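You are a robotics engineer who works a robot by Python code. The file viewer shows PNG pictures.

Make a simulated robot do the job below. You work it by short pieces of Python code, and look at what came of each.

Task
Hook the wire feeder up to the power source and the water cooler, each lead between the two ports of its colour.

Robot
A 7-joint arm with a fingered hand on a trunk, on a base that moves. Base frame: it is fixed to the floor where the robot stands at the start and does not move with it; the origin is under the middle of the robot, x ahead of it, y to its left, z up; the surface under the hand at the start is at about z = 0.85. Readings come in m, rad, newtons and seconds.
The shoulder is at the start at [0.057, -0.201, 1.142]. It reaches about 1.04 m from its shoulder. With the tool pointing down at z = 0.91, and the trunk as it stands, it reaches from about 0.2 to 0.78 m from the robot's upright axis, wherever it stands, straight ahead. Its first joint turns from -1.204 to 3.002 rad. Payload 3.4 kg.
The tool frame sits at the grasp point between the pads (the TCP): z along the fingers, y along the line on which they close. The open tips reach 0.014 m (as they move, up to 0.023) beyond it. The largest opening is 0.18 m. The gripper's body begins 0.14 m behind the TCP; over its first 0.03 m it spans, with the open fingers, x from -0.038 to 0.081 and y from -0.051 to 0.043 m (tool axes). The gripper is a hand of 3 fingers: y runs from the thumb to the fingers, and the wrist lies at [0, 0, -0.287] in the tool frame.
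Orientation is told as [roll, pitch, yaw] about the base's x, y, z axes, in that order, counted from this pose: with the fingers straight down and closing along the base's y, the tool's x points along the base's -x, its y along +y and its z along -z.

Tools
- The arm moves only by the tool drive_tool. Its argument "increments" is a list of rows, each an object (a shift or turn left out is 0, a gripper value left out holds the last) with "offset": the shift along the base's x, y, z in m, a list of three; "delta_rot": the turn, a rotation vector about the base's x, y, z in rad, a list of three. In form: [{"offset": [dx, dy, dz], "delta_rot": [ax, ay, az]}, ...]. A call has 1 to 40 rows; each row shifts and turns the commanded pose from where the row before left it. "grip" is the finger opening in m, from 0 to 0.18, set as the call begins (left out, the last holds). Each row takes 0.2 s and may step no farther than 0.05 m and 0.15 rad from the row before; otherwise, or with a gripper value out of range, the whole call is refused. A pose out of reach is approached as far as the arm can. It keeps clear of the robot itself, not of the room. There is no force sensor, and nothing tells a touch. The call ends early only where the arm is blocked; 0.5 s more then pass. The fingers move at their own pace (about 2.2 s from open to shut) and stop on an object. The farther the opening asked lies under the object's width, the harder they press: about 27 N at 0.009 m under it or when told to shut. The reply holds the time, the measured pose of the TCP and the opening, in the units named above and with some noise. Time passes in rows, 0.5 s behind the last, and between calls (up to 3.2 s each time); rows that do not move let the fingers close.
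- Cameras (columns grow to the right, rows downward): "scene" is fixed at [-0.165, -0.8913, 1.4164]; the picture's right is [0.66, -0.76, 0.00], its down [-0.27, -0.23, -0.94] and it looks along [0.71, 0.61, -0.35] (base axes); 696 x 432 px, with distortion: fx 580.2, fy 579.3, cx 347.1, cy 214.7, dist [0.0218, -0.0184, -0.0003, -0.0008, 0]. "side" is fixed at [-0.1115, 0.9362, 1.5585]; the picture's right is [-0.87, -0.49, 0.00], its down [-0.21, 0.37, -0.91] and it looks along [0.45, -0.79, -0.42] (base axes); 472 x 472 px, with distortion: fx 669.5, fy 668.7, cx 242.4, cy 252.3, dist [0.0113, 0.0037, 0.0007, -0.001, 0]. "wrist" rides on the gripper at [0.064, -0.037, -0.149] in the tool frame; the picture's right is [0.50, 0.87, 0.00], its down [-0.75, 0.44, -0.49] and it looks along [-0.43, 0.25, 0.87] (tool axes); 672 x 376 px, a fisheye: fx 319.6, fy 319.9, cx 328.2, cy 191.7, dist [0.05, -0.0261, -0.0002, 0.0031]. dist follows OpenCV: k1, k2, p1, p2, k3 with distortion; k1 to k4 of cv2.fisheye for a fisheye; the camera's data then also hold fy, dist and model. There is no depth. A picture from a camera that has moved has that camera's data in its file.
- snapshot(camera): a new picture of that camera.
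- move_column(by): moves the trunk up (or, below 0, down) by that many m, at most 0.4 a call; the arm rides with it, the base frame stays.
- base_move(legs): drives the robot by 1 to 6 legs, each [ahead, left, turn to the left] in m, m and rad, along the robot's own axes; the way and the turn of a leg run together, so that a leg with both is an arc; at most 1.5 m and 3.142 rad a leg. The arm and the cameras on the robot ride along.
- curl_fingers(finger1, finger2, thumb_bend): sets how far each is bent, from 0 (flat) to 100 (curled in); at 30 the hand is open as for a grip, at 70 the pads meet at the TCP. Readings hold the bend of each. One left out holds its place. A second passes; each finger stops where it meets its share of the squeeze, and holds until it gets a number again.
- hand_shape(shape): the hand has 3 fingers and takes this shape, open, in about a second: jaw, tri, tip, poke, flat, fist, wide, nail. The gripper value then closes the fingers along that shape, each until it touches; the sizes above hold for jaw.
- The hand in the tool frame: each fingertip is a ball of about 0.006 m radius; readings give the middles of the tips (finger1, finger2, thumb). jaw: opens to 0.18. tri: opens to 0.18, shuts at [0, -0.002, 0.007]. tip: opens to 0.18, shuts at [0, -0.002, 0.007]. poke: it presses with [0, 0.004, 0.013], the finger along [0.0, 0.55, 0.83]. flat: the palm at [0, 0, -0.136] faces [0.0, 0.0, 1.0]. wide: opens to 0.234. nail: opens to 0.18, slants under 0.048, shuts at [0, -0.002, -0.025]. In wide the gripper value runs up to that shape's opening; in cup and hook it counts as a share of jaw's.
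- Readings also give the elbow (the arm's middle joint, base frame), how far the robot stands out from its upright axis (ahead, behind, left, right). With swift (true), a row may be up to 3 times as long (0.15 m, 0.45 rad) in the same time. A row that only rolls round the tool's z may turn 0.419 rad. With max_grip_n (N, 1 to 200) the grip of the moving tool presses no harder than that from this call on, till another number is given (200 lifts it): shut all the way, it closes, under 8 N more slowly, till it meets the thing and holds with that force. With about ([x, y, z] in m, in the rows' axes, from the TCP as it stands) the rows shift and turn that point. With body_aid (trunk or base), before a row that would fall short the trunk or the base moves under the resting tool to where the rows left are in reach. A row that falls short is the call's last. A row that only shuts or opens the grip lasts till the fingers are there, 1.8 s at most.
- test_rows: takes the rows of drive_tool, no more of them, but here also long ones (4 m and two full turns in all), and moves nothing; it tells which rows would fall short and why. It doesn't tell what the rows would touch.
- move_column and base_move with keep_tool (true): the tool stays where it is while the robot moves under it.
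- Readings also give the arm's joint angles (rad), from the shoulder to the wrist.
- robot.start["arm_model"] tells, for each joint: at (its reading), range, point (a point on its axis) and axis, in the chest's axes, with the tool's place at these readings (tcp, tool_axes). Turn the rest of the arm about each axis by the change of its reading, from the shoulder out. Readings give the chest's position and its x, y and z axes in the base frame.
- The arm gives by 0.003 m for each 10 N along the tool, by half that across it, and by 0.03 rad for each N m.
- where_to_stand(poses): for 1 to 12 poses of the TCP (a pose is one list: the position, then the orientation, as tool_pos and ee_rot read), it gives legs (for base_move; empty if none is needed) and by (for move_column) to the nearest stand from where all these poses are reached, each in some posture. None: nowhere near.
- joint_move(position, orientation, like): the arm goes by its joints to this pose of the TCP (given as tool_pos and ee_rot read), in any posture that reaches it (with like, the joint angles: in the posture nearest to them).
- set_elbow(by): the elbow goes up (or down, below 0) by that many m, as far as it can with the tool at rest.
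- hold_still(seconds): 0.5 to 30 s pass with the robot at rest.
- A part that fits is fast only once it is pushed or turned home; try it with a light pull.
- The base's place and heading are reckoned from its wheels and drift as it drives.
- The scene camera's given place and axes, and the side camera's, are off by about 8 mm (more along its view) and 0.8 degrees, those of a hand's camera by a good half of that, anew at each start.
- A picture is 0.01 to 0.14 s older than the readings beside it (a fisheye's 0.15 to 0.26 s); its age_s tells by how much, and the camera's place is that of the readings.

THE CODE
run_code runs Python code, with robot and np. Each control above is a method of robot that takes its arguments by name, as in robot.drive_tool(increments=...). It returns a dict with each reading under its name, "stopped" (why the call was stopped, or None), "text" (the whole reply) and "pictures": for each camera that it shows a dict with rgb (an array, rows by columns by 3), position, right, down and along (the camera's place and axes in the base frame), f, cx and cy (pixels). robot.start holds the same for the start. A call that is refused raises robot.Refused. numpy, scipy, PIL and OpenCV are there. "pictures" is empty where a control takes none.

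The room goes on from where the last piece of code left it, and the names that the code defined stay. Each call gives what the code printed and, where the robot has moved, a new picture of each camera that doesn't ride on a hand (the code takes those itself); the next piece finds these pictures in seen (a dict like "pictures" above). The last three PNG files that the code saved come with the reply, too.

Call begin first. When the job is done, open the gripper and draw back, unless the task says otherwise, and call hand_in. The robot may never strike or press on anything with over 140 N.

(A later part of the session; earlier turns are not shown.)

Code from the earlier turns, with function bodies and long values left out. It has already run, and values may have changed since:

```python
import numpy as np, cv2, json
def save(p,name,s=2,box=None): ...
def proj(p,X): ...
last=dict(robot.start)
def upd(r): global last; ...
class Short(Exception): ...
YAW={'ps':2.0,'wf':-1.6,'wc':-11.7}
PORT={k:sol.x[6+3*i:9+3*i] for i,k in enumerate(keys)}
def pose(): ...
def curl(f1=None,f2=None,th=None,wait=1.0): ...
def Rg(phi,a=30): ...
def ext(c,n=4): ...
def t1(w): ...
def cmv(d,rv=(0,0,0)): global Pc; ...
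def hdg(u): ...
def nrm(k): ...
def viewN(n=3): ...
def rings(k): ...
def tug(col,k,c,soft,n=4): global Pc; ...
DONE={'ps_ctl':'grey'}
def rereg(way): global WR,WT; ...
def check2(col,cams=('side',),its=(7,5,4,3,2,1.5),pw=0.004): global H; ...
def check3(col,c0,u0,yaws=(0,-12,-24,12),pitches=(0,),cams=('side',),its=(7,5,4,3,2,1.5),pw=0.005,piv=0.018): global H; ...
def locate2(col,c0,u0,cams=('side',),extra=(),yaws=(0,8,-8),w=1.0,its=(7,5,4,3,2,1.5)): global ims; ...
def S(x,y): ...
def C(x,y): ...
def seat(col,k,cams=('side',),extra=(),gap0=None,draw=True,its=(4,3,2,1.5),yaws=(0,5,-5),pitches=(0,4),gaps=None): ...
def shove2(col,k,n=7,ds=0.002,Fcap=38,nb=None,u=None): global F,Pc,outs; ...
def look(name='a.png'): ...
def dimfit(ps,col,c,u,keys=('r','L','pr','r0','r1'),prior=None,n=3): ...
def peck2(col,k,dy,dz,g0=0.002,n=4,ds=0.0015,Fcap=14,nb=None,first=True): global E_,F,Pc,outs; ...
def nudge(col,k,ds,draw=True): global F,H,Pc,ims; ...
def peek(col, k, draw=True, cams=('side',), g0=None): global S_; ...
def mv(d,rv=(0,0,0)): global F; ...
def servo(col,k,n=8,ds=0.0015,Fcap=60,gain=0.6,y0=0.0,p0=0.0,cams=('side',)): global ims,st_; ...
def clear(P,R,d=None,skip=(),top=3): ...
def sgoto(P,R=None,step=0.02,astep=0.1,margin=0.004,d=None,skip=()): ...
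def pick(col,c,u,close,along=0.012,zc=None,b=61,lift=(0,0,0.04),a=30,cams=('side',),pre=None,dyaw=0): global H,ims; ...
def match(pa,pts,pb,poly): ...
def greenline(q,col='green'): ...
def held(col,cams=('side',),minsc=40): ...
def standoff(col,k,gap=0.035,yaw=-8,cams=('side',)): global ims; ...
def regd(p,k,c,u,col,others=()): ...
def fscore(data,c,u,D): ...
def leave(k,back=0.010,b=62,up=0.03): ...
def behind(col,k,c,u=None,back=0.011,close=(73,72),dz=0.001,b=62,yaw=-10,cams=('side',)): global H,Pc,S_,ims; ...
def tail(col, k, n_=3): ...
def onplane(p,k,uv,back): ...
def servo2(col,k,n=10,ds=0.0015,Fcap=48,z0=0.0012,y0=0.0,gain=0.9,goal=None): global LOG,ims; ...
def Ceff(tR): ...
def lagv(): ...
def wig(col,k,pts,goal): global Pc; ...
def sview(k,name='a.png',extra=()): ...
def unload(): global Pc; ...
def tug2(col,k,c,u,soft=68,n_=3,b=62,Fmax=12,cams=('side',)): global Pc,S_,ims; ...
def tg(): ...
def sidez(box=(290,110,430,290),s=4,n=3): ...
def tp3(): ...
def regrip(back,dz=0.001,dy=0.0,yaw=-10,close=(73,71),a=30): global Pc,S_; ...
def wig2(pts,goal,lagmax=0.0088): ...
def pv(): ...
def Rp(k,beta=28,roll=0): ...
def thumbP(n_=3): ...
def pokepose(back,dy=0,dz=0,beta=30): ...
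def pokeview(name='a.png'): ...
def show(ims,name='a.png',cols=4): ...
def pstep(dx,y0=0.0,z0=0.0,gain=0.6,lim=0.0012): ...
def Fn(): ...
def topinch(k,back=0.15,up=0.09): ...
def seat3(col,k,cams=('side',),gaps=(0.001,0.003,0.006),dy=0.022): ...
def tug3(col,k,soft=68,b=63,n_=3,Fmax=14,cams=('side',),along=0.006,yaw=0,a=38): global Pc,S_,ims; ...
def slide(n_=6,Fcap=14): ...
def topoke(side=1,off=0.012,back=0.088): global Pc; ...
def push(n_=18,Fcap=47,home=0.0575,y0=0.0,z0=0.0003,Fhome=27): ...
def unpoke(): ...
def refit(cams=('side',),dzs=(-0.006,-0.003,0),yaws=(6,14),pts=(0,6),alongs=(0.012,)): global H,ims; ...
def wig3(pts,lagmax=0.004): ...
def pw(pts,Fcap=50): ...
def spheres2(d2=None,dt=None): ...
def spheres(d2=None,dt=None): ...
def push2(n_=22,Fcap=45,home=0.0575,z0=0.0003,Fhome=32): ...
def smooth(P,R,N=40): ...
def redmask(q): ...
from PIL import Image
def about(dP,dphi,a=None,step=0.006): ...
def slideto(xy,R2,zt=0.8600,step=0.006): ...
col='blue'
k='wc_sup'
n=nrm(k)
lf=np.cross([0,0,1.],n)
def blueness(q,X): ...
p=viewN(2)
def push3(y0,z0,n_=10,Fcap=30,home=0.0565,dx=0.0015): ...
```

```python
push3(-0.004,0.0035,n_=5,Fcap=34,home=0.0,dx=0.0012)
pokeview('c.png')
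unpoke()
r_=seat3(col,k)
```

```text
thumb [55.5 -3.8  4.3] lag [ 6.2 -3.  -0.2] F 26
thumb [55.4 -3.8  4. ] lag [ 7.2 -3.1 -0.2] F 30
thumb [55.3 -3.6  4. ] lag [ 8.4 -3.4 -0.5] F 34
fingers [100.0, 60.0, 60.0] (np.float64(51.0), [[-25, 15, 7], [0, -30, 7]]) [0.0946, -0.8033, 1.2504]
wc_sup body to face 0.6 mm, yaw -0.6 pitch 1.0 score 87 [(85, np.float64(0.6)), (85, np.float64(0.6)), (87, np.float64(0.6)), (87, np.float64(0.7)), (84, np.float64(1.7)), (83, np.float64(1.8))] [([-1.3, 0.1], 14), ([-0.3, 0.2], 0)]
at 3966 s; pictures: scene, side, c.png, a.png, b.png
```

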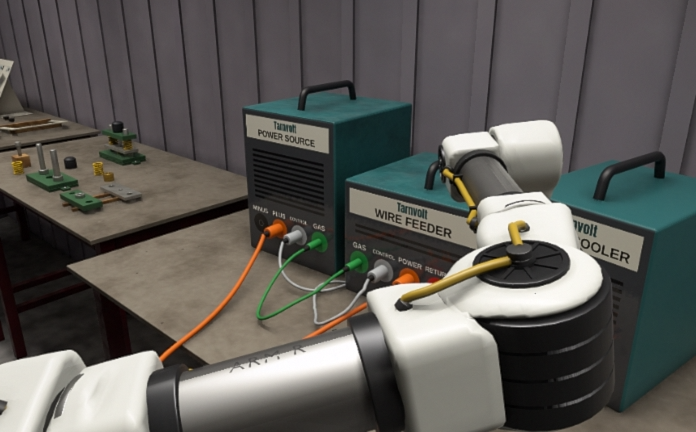

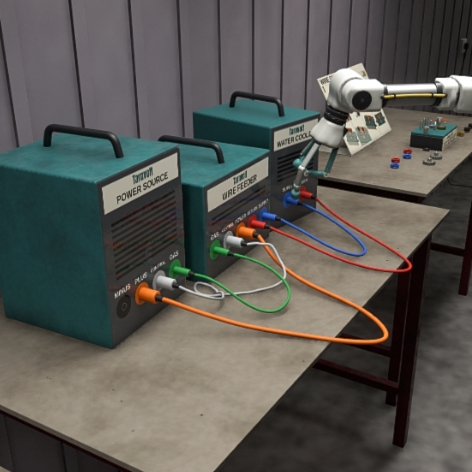

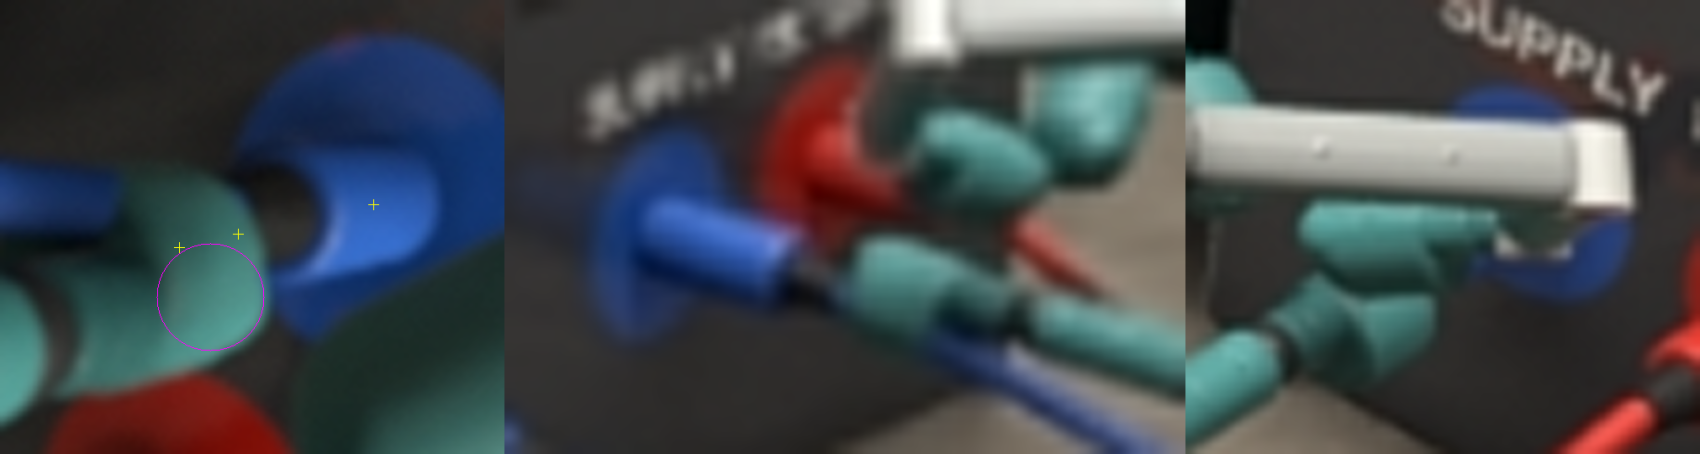

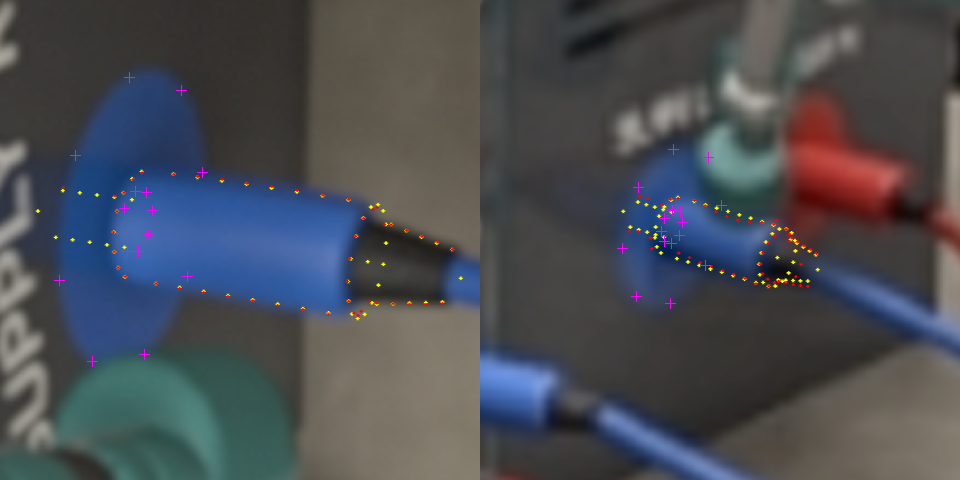

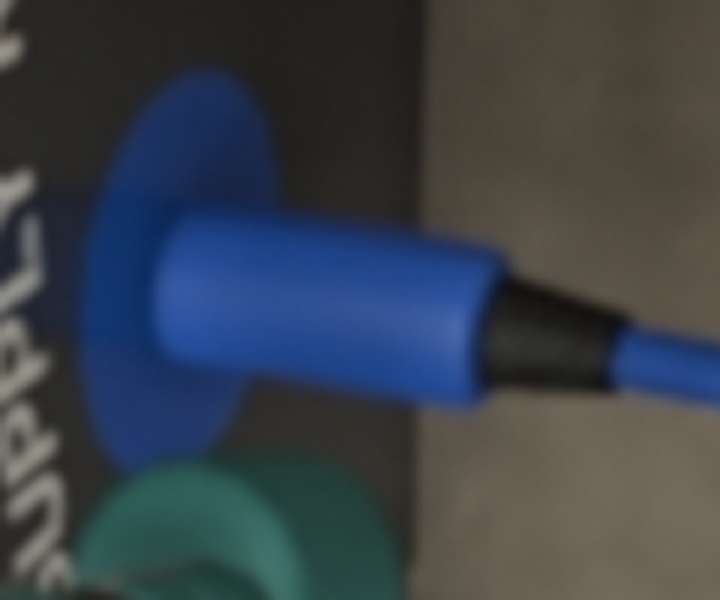

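```python
sgoto(PORT[k]-n*0.08+[0,0,0.05],Rg(YAW['wc']+5,35))
tug3(col,k)
r_=seat3(col,k)
```

```text
[(0.0154, 'thc', 'wc_ret'), (0.018, 'thk', 'wc_ret'), (0.0184, 'f2p', 'wc')]
[100.0, 66.0, 68.0] [[31.4, 13.5, -3.6], [32.3, -11.0, -3.3]]
short 2.2 yaw -1.6 pitch 2.6 sc 70 [2.2, 2.2, 2.2]
d [ 0.3 -0.1  0.7] F [-13.   3.  -7.] [[-12, 8, 8], [-1, -13, 8]] short 2.2 yaw -1.5 pitch 2.1 sc 68 [2.2, 2.0, 2.0]
[[31.4, 11.4, -2.7], [30.7, -12.3, -1.9]]
d [-0.7  0.9  0.8] F [-21.   0. -12.] [[-12, 9, 9], [-1, -13, 8]] short 2.6 yaw -1.7 pitch 2.0 sc 71 [2.6, 2.4, 2.2]
[[32.1, 13.8, -1.9], [31.6, -11.5, -1.1]]
leave [(0.0157, 'thc', 'wc_ret'), (0.0192, 'thk', 'wc_ret'), (0.023, 'f2p', 'wc')]
wc_sup body to face 1.4 mm, yaw -1.1 pitch 0.5 score 87 [(84, np.float64(0.6)), (84, np.float64(0.6)), (85, np.float64(0.7)), (85, np.float64(0.7)), (87, np.float64(1.4)), (79, np.float64(2.3))] [([0.8, -0.7], 18), ([-0.3, 0.2], 0)]
at 3988 s; pictures: scene, side, c.png, a.png, b.png
```

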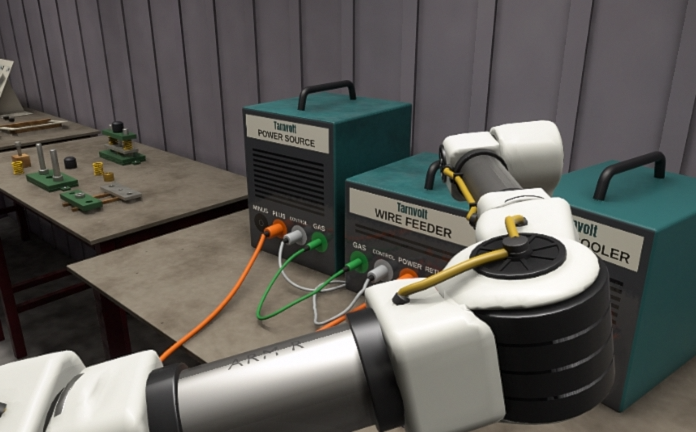

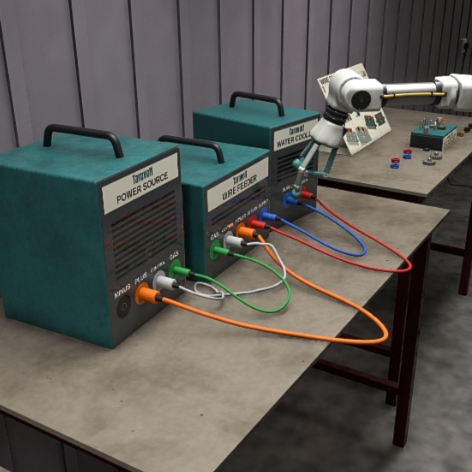

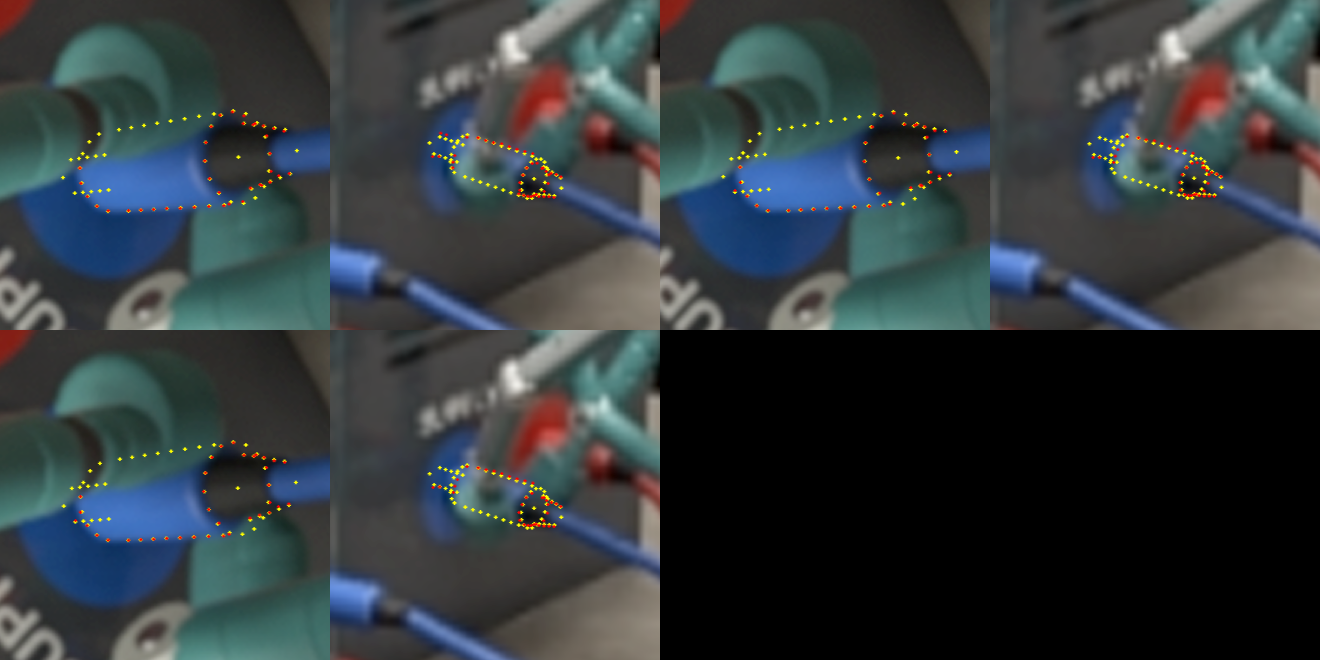

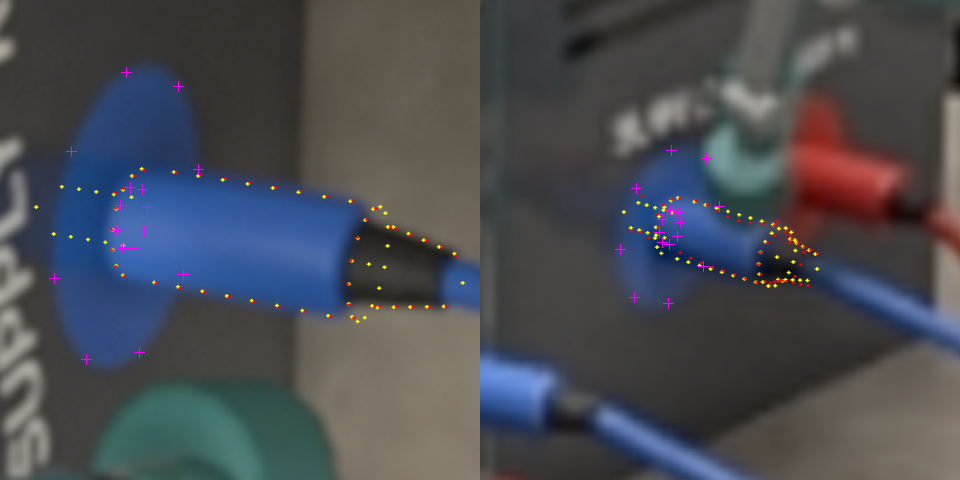

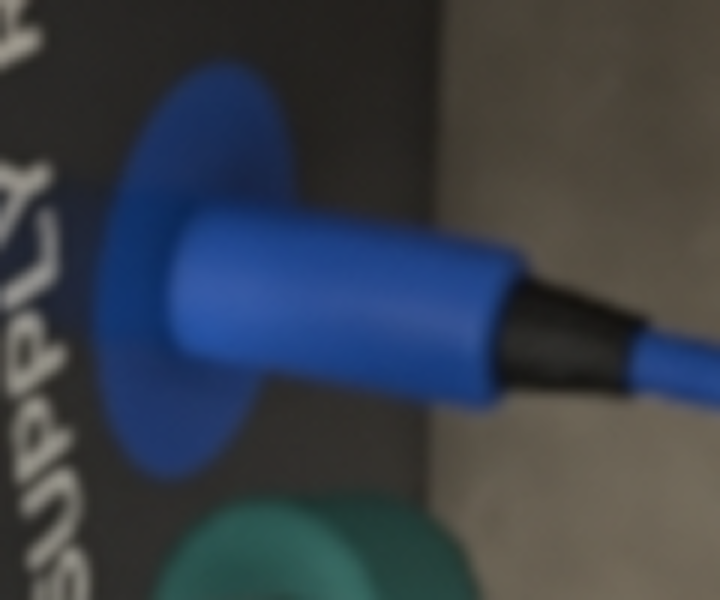

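```python
DONE[k]=col
sgoto(PORT[k]-n*0.10+[0,0,0.07],pose()[1])
print(DONE)
```

```text
{'ps_ctl': 'grey', 'wf_ctl': 'grey', 'ps_gas': 'green', 'wf_gas': 'green', 'wc_ret': 'red', 'wf_ret': 'red', 'wf_pow': 'orange', 'ps_plus': 'orange', 'wf_sup': 'blue', 'wc_sup': 'blue'}
at 3990 s; pictures: scene, side
```

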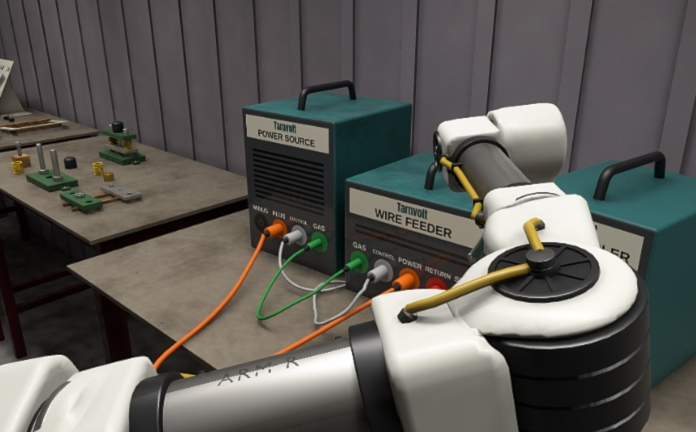

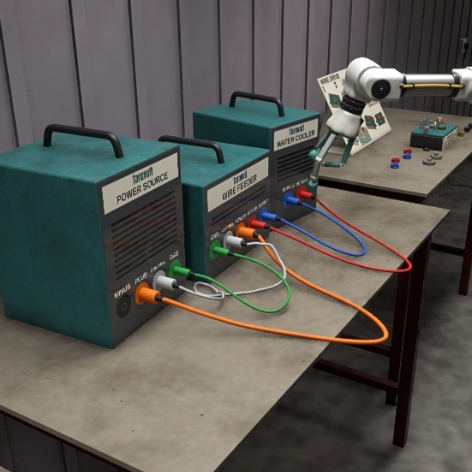

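```python
outs_=[]
for kk in ('wc_ret','wf_sup','wf_ret','wf_pow','wf_ctl','wf_gas'):
    k=kk; n=nrm(k); lf=np.cross([0,0,1.],n); cc=DONE[k]
    R_=Rg(YAW[k[:2]]+35,20); Pv=PORT[k]-n*0.066+lf*0.022+[0,0,0.052]; Pa=PORT[k]-n*0.10+lf*0.022+[0,0,0.075]
    tt=t1([(Pa,R_),(Pv,R_)])
    if not tt.startswith('every'): print(k,tt); continue
    try:
        sgoto(Pa,R_,step=0.015); sgoto(Pv,R_,step=0.01)
        r_=seat(cc,k,cams=('side',),gaps=(0.001,0.003,0.006),yaws=(0,),pitches=(0,2),draw=False)
        p=viewN(3); m=np.ravel(proj(p,PORT[k]-n*0.02)).round().astype(int)
        outs_.append(cv2.resize(p['rgb'][max(0,m[1]-50):m[1]+50,m[0]-60:m[0]+60],(540,450),interpolation=cv2.INTER_CUBIC)); print(last['elbow'])
        sgoto(Pa,R_,step=0.012)
    except Short as e: print(k,e); break
while len(outs_)%3: outs_.append(np.zeros((450,540,3),np.uint8))
show(outs_,'a.png',3)
```

```text
goto err [-0.0029  0.0015  0.001 ] 0.006 None
wc_ret body to face 1.8 mm, yaw 0.8 pitch -1.3 score 78 [(77, np.float64(1.8)), (77, np.float64(1.8)), (77, np.float64(1.8)), (78, np.float64(1.8)), (78, np.float64(2.7)), (78, np.float64(2.7))] [([0.4, -0.9], 18), ([-0.3, 0.2], 0)]
[0.1099, -0.7953, 1.2239]
wf_sup body to face 1.8 mm, yaw 0.1 pitch 1.7 score 83 [(80, np.float64(1.1)), (81, np.float64(1.0)), (79, np.float64(1.1)), (79, np.float64(1.1)), (83, np.float64(1.8)), (80, np.float64(2.2))] [([-0.4, 1.1], 17), ([-0.3, 0.1], 0)]
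[0.1732, -0.7146, 1.2319]
wf_ret body to face 1.8 mm, yaw -0.1 pitch 1.5 score 82 [(80, np.float64(1.1)), (80, np.float64(1.1)), (81, np.float64(1.2)), (80, np.float64(1.1)), (82, np.float64(1.8)), (81, np.float64(1.5))] [([-2.1, 0.2], 17), ([-0.3, 0.1], 0)]
[0.1901, -0.6778, 1.2296]
goto err [-0.0017  0.0026  0.0035] 0.007 None
wf_pow body to face 0.6 mm, yaw -1.0 pitch 3.8 score 86 [(86, np.float64(0.6)), (86, np.float64(0.6)), (86, np.float64(0.6)), (86, np.float64(0.7)), (75, np.float64(3.2)), (75, np.float64(3.2))] [([-3.0, 1.1], 16), ([-0.3, 0.1], 0)]
[0.2074, -0.6393, 1.2269]
wf_ctl body to face 1.0 mm, yaw 1.6 pitch 0.0 score 74 [(72, np.float64(1.0)), (74, np.float64(1.0)), (73, np.float64(1.1)), (71, np.float64(1.0)), (60, np.float64(3.3)), (50, np.float64(4.9))] [([-3.3, 0.6], 19), ([-0.3, 0.6], 2)]
[0.2253, -0.592, 1.2261]
wf_gas body to face 1.0 mm, yaw 0.4 pitch -0.4 score 86 [(86, np.float64(1.0)), (86, np.float64(1.0)), (86, np.float64(1.0)), (86, np.float64(0.9)), (85, np.float64(1.2)), (83, np.float64(1.5))] [([-5.3, 0.6], 19), ([-0.3, 0.1], 0)]
[0.2277, -0.5408, 1.2256]
at 4023 s; pictures: scene, side, a.png
```

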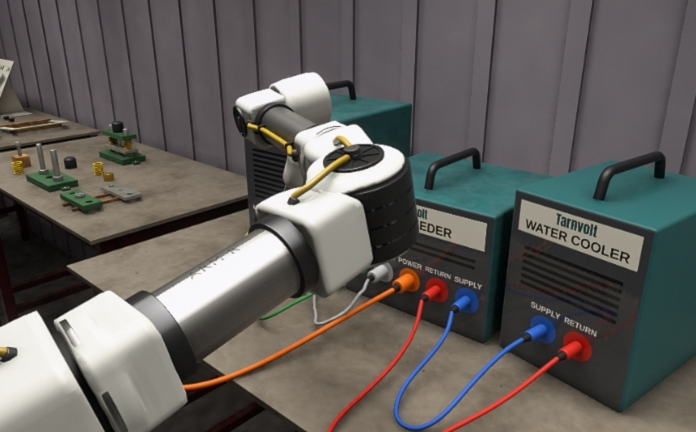

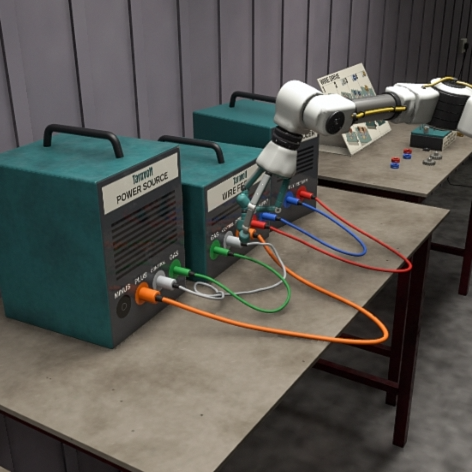

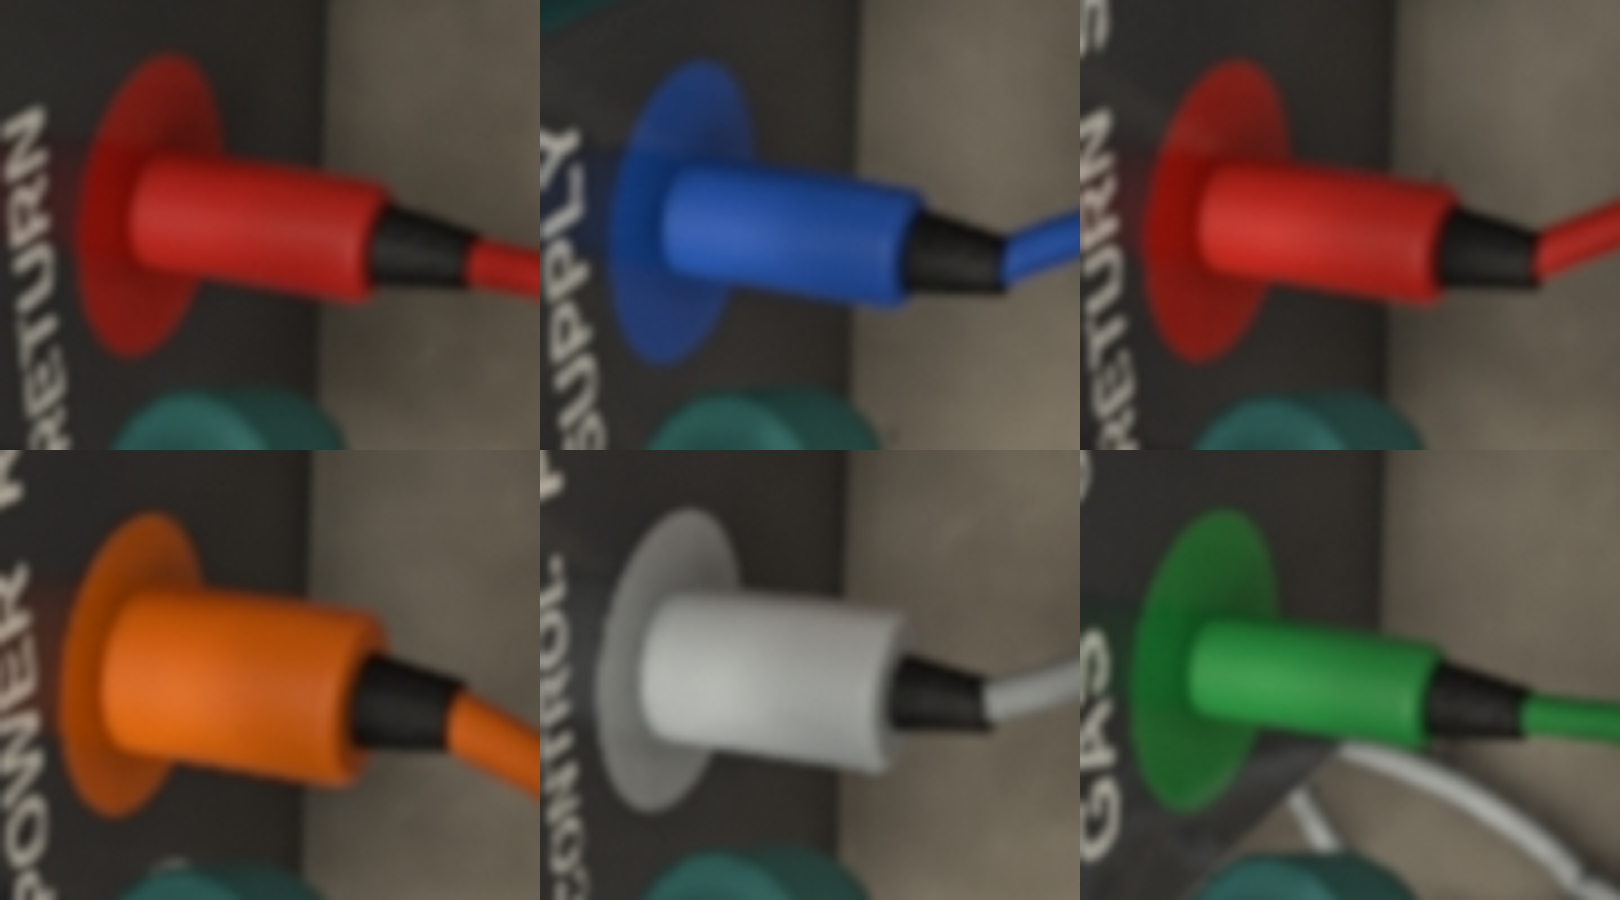

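```python
outs_=[]
for kk in ('ps_gas','ps_ctl','ps_plus'):
    k=kk; n=nrm(k); lf=np.cross([0,0,1.],n); cc=DONE[k]
    R_=Rg(YAW[k[:2]]+35,20); Pv=PORT[k]-n*0.070+lf*0.022+[0,0,0.056]; Pa=PORT[k]-n*0.11+lf*0.022+[0,0,0.08]
    tt=t1([(Pa,R_),(Pv,R_)])
    if not tt.startswith('every'): print(k,tt); continue
    try:
        sgoto(Pa,R_,step=0.015); sgoto(Pv,R_,step=0.01)
        r_=seat(cc,k,cams=('side',),gaps=(0.001,0.003,0.006),yaws=(0,),pitches=(0,2),draw=False)
        p=viewN(3); m=np.ravel(proj(p,PORT[k]-n*0.02)).round().astype(int)
        outs_.append(cv2.resize(p['rgb'][max(0,m[1]-50):m[1]+50,m[0]-60:m[0]+60],(540,450),interpolation=cv2.INTER_CUBIC)); print(last['elbow'])
        sgoto(Pa,R_,step=0.012)
    except Short as e: print(k,e); break
if outs_:
    while len(outs_)%3: outs_.append(np.zeros((450,540,3),np.uint8))
    show(outs_,'a.png',3)
ps=ext('side',5); Image.fromarray(ps['rgb']).crop((105,240,235,330)).resize((1300,900),Image.LANCZOS).save('b.png')
```

```text
ps_gas would fall short: row 2 (row 2: joint 2 at its end (1 is at the shoulder); short by 0.012 m and 0.0 rad; the last pose is in reach with the trunk moved by -0.05 m; with body_aid the robot looks for a place from which the rows are in reach)
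ps_ctl would fall short: row 1, 2 (row 1: joint 2 at its end (1 is at the shoulder); short by 0.019 m and 0.0 rad; no clear posture reaches the last pose from here; it does with the base 0.071 m ahead and 0.071 to the left; it does with the tool turned by [0.471, -0.
ps_plus would fall short: row 1, 2 (row 1: joint 2 at its end (1 is at the shoulder); short by 0.073 m and 0.0 rad; no clear posture reaches the last pose from here; it does with the base 0.2 m ahead and 0.0 to the left; with body_aid the robot looks for a place from
at 4023 s; pictures: scene, side, b.png
```

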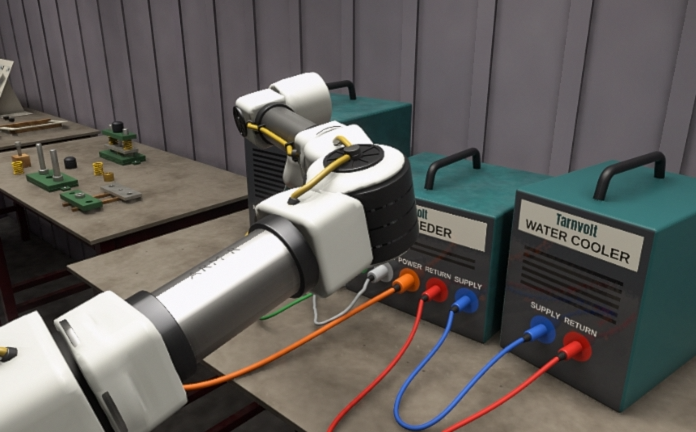

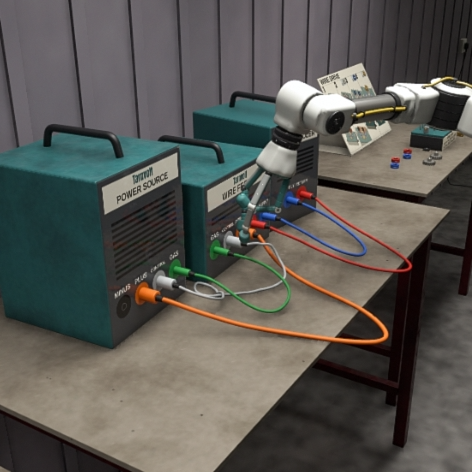

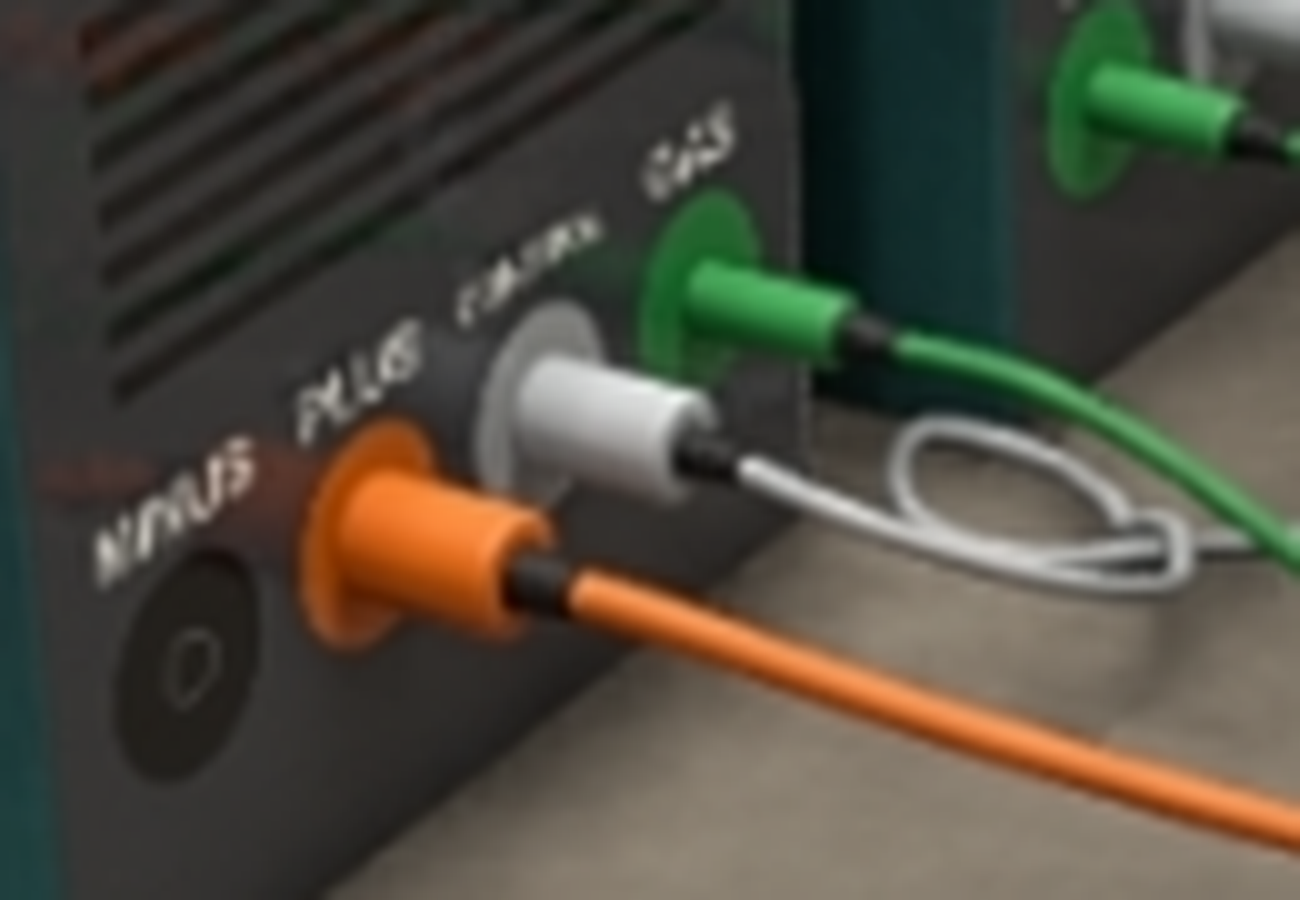

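```python
sgoto(np.array([0.47,-0.30,1.10]),Rg(10,20),step=0.02); print(last['elbow'])
W=(np.array([0.34,-0.36,1.14]),Rg(0,15)); print(t1([W]))
sgoto(*W,step=0.02); print(last['elbow'])
pinch=curl(None,45,45,wait=0.5)
upd(robot.hand_shape(shape='jaw')); upd(robot.hold_still(seconds=3.0)); print(last['bend'],last.get('opening'),pose()[0],last['elbow'])
s0=robot.start['pictures']; a_=ext('side',3); b_=ext('scene',3)
Image.fromarray(np.hstack([s0['side']['rgb'],a_['rgb']])).resize((1888,944),Image.LANCZOS).save('a.png')
Image.fromarray(np.hstack([s0['scene']['rgb'],b_['rgb']])).resize((1950,605),Image.LANCZOS).save('b.png')
```

```text
[0.1863, -0.6321, 1.3016]
every row is in reach
goto err [-0.0002 -0.0035  0.0011] 0.006 None
[0.132, -0.7021, 1.3374]
[30.0, 30.0, 28.0] 0.1799 [ 0.3398 -0.3632  1.141 ] [0.1274, -0.7003, 1.336]
at 4032 s; pictures: scene, side, a.png, b.png
```

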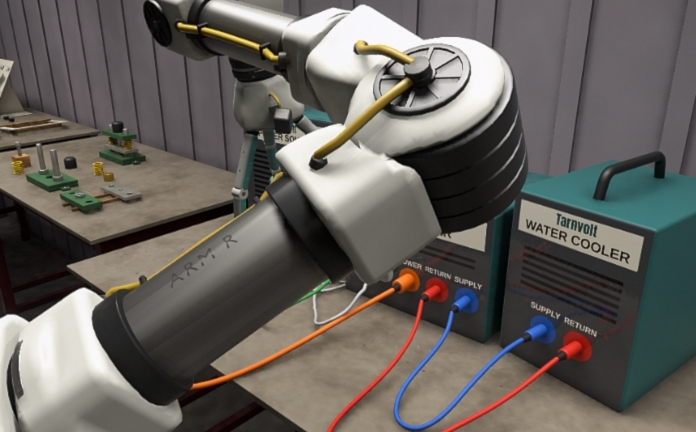

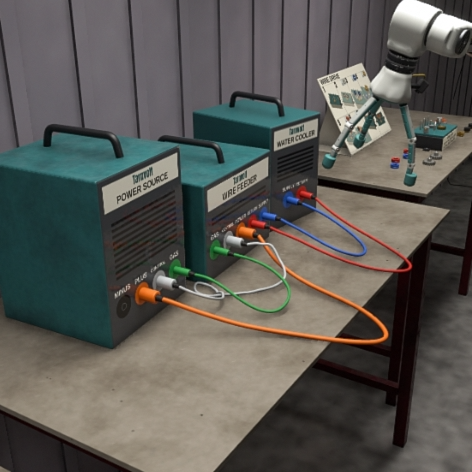

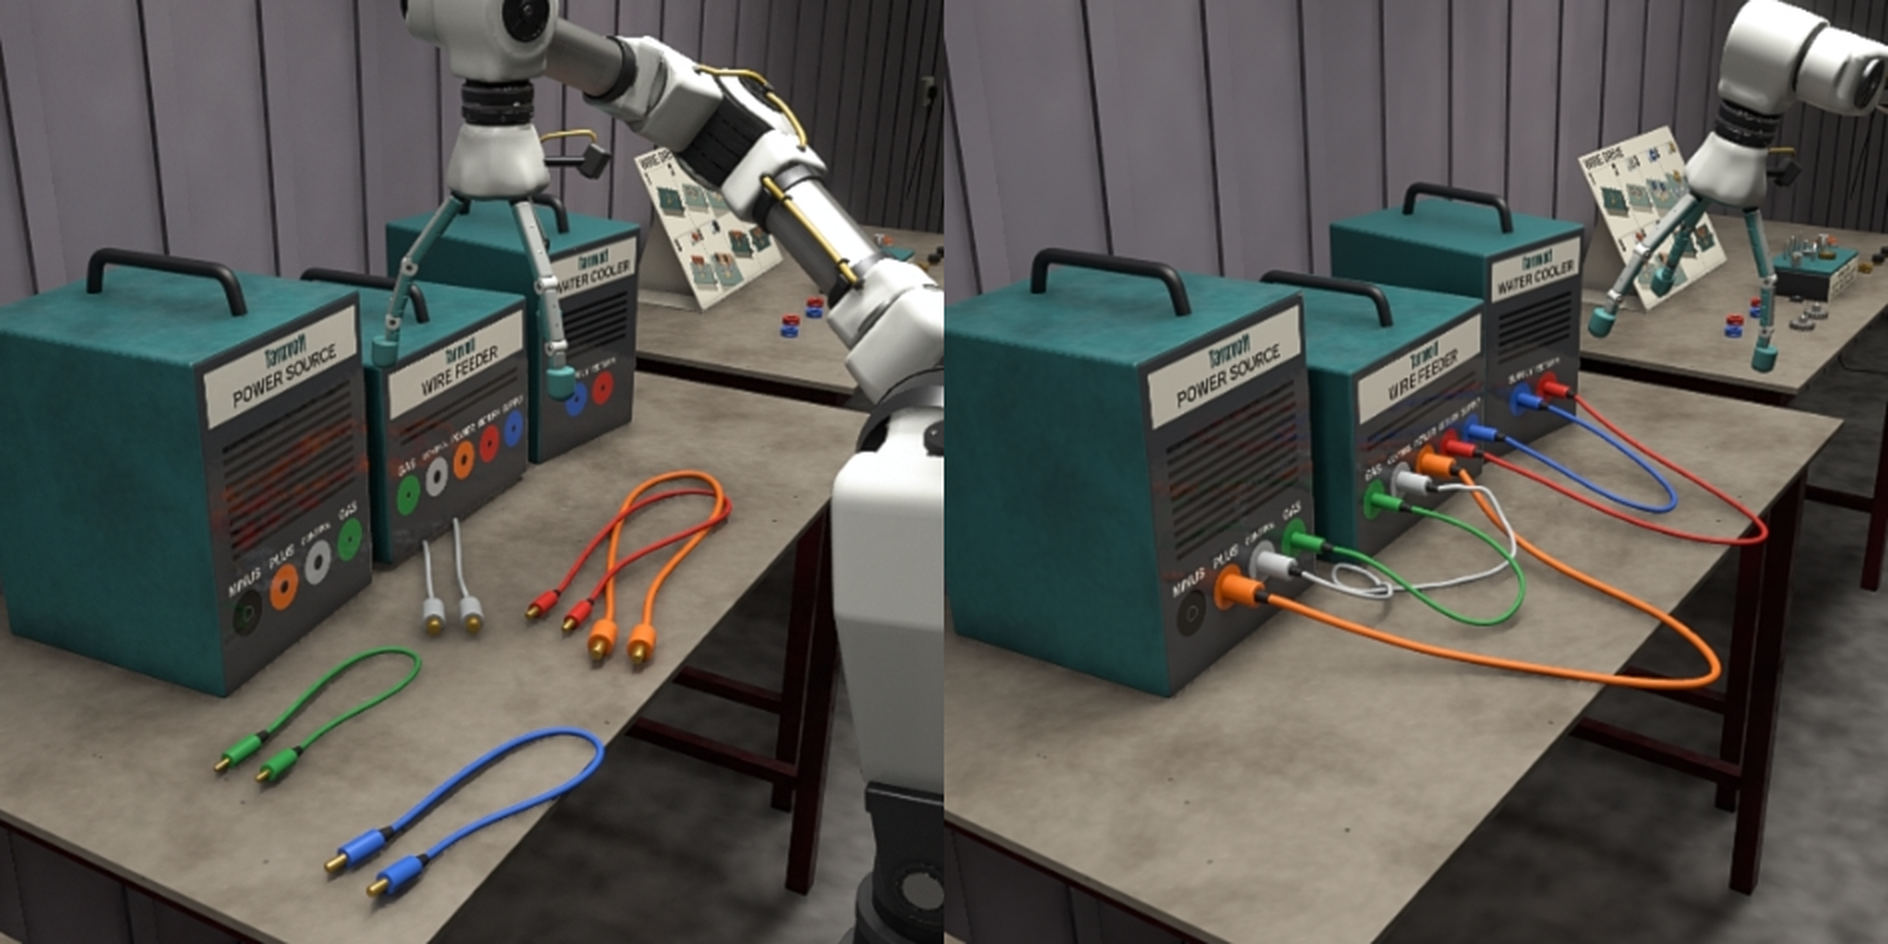

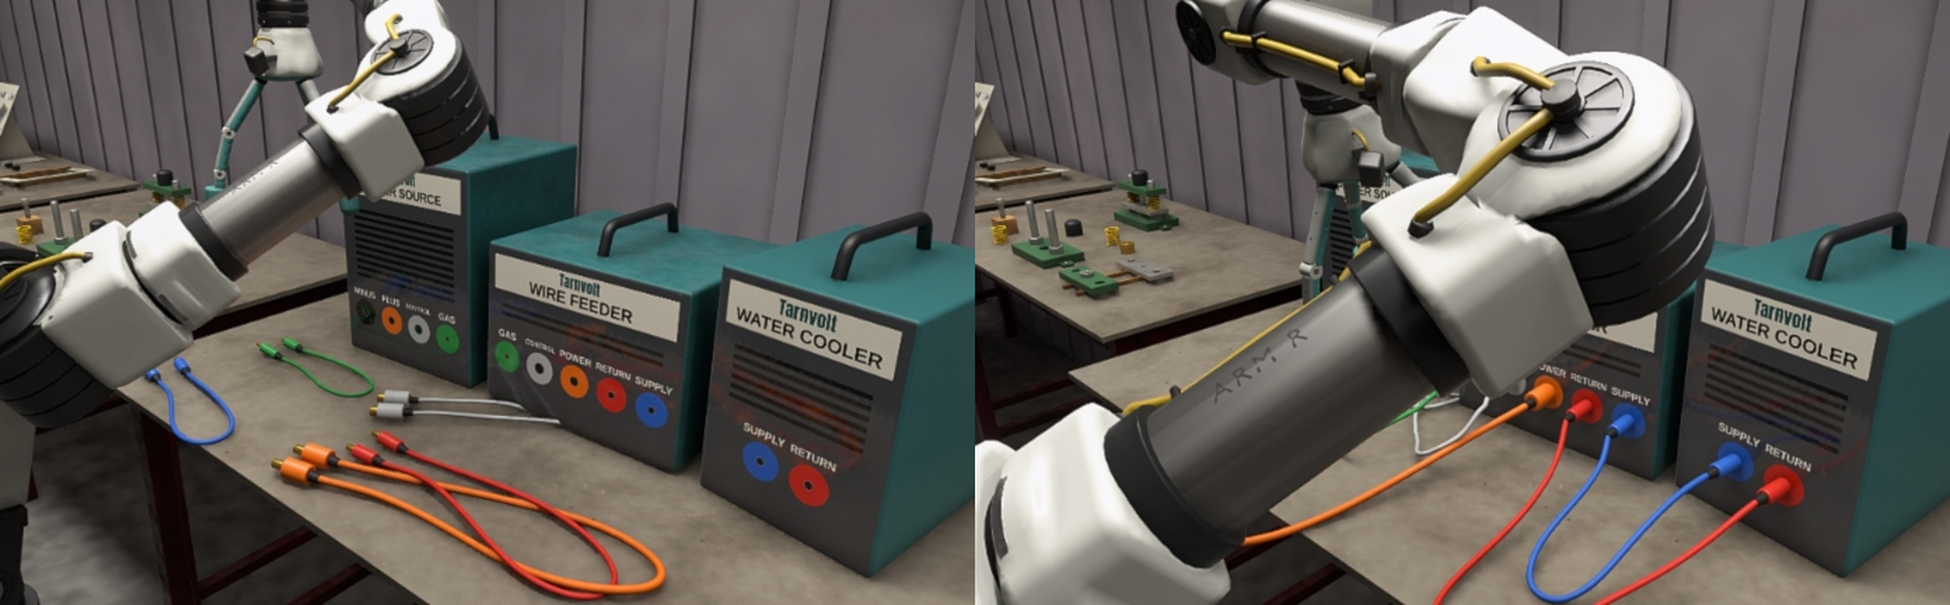

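Request:
hand_in()

```text
Handed in.
```

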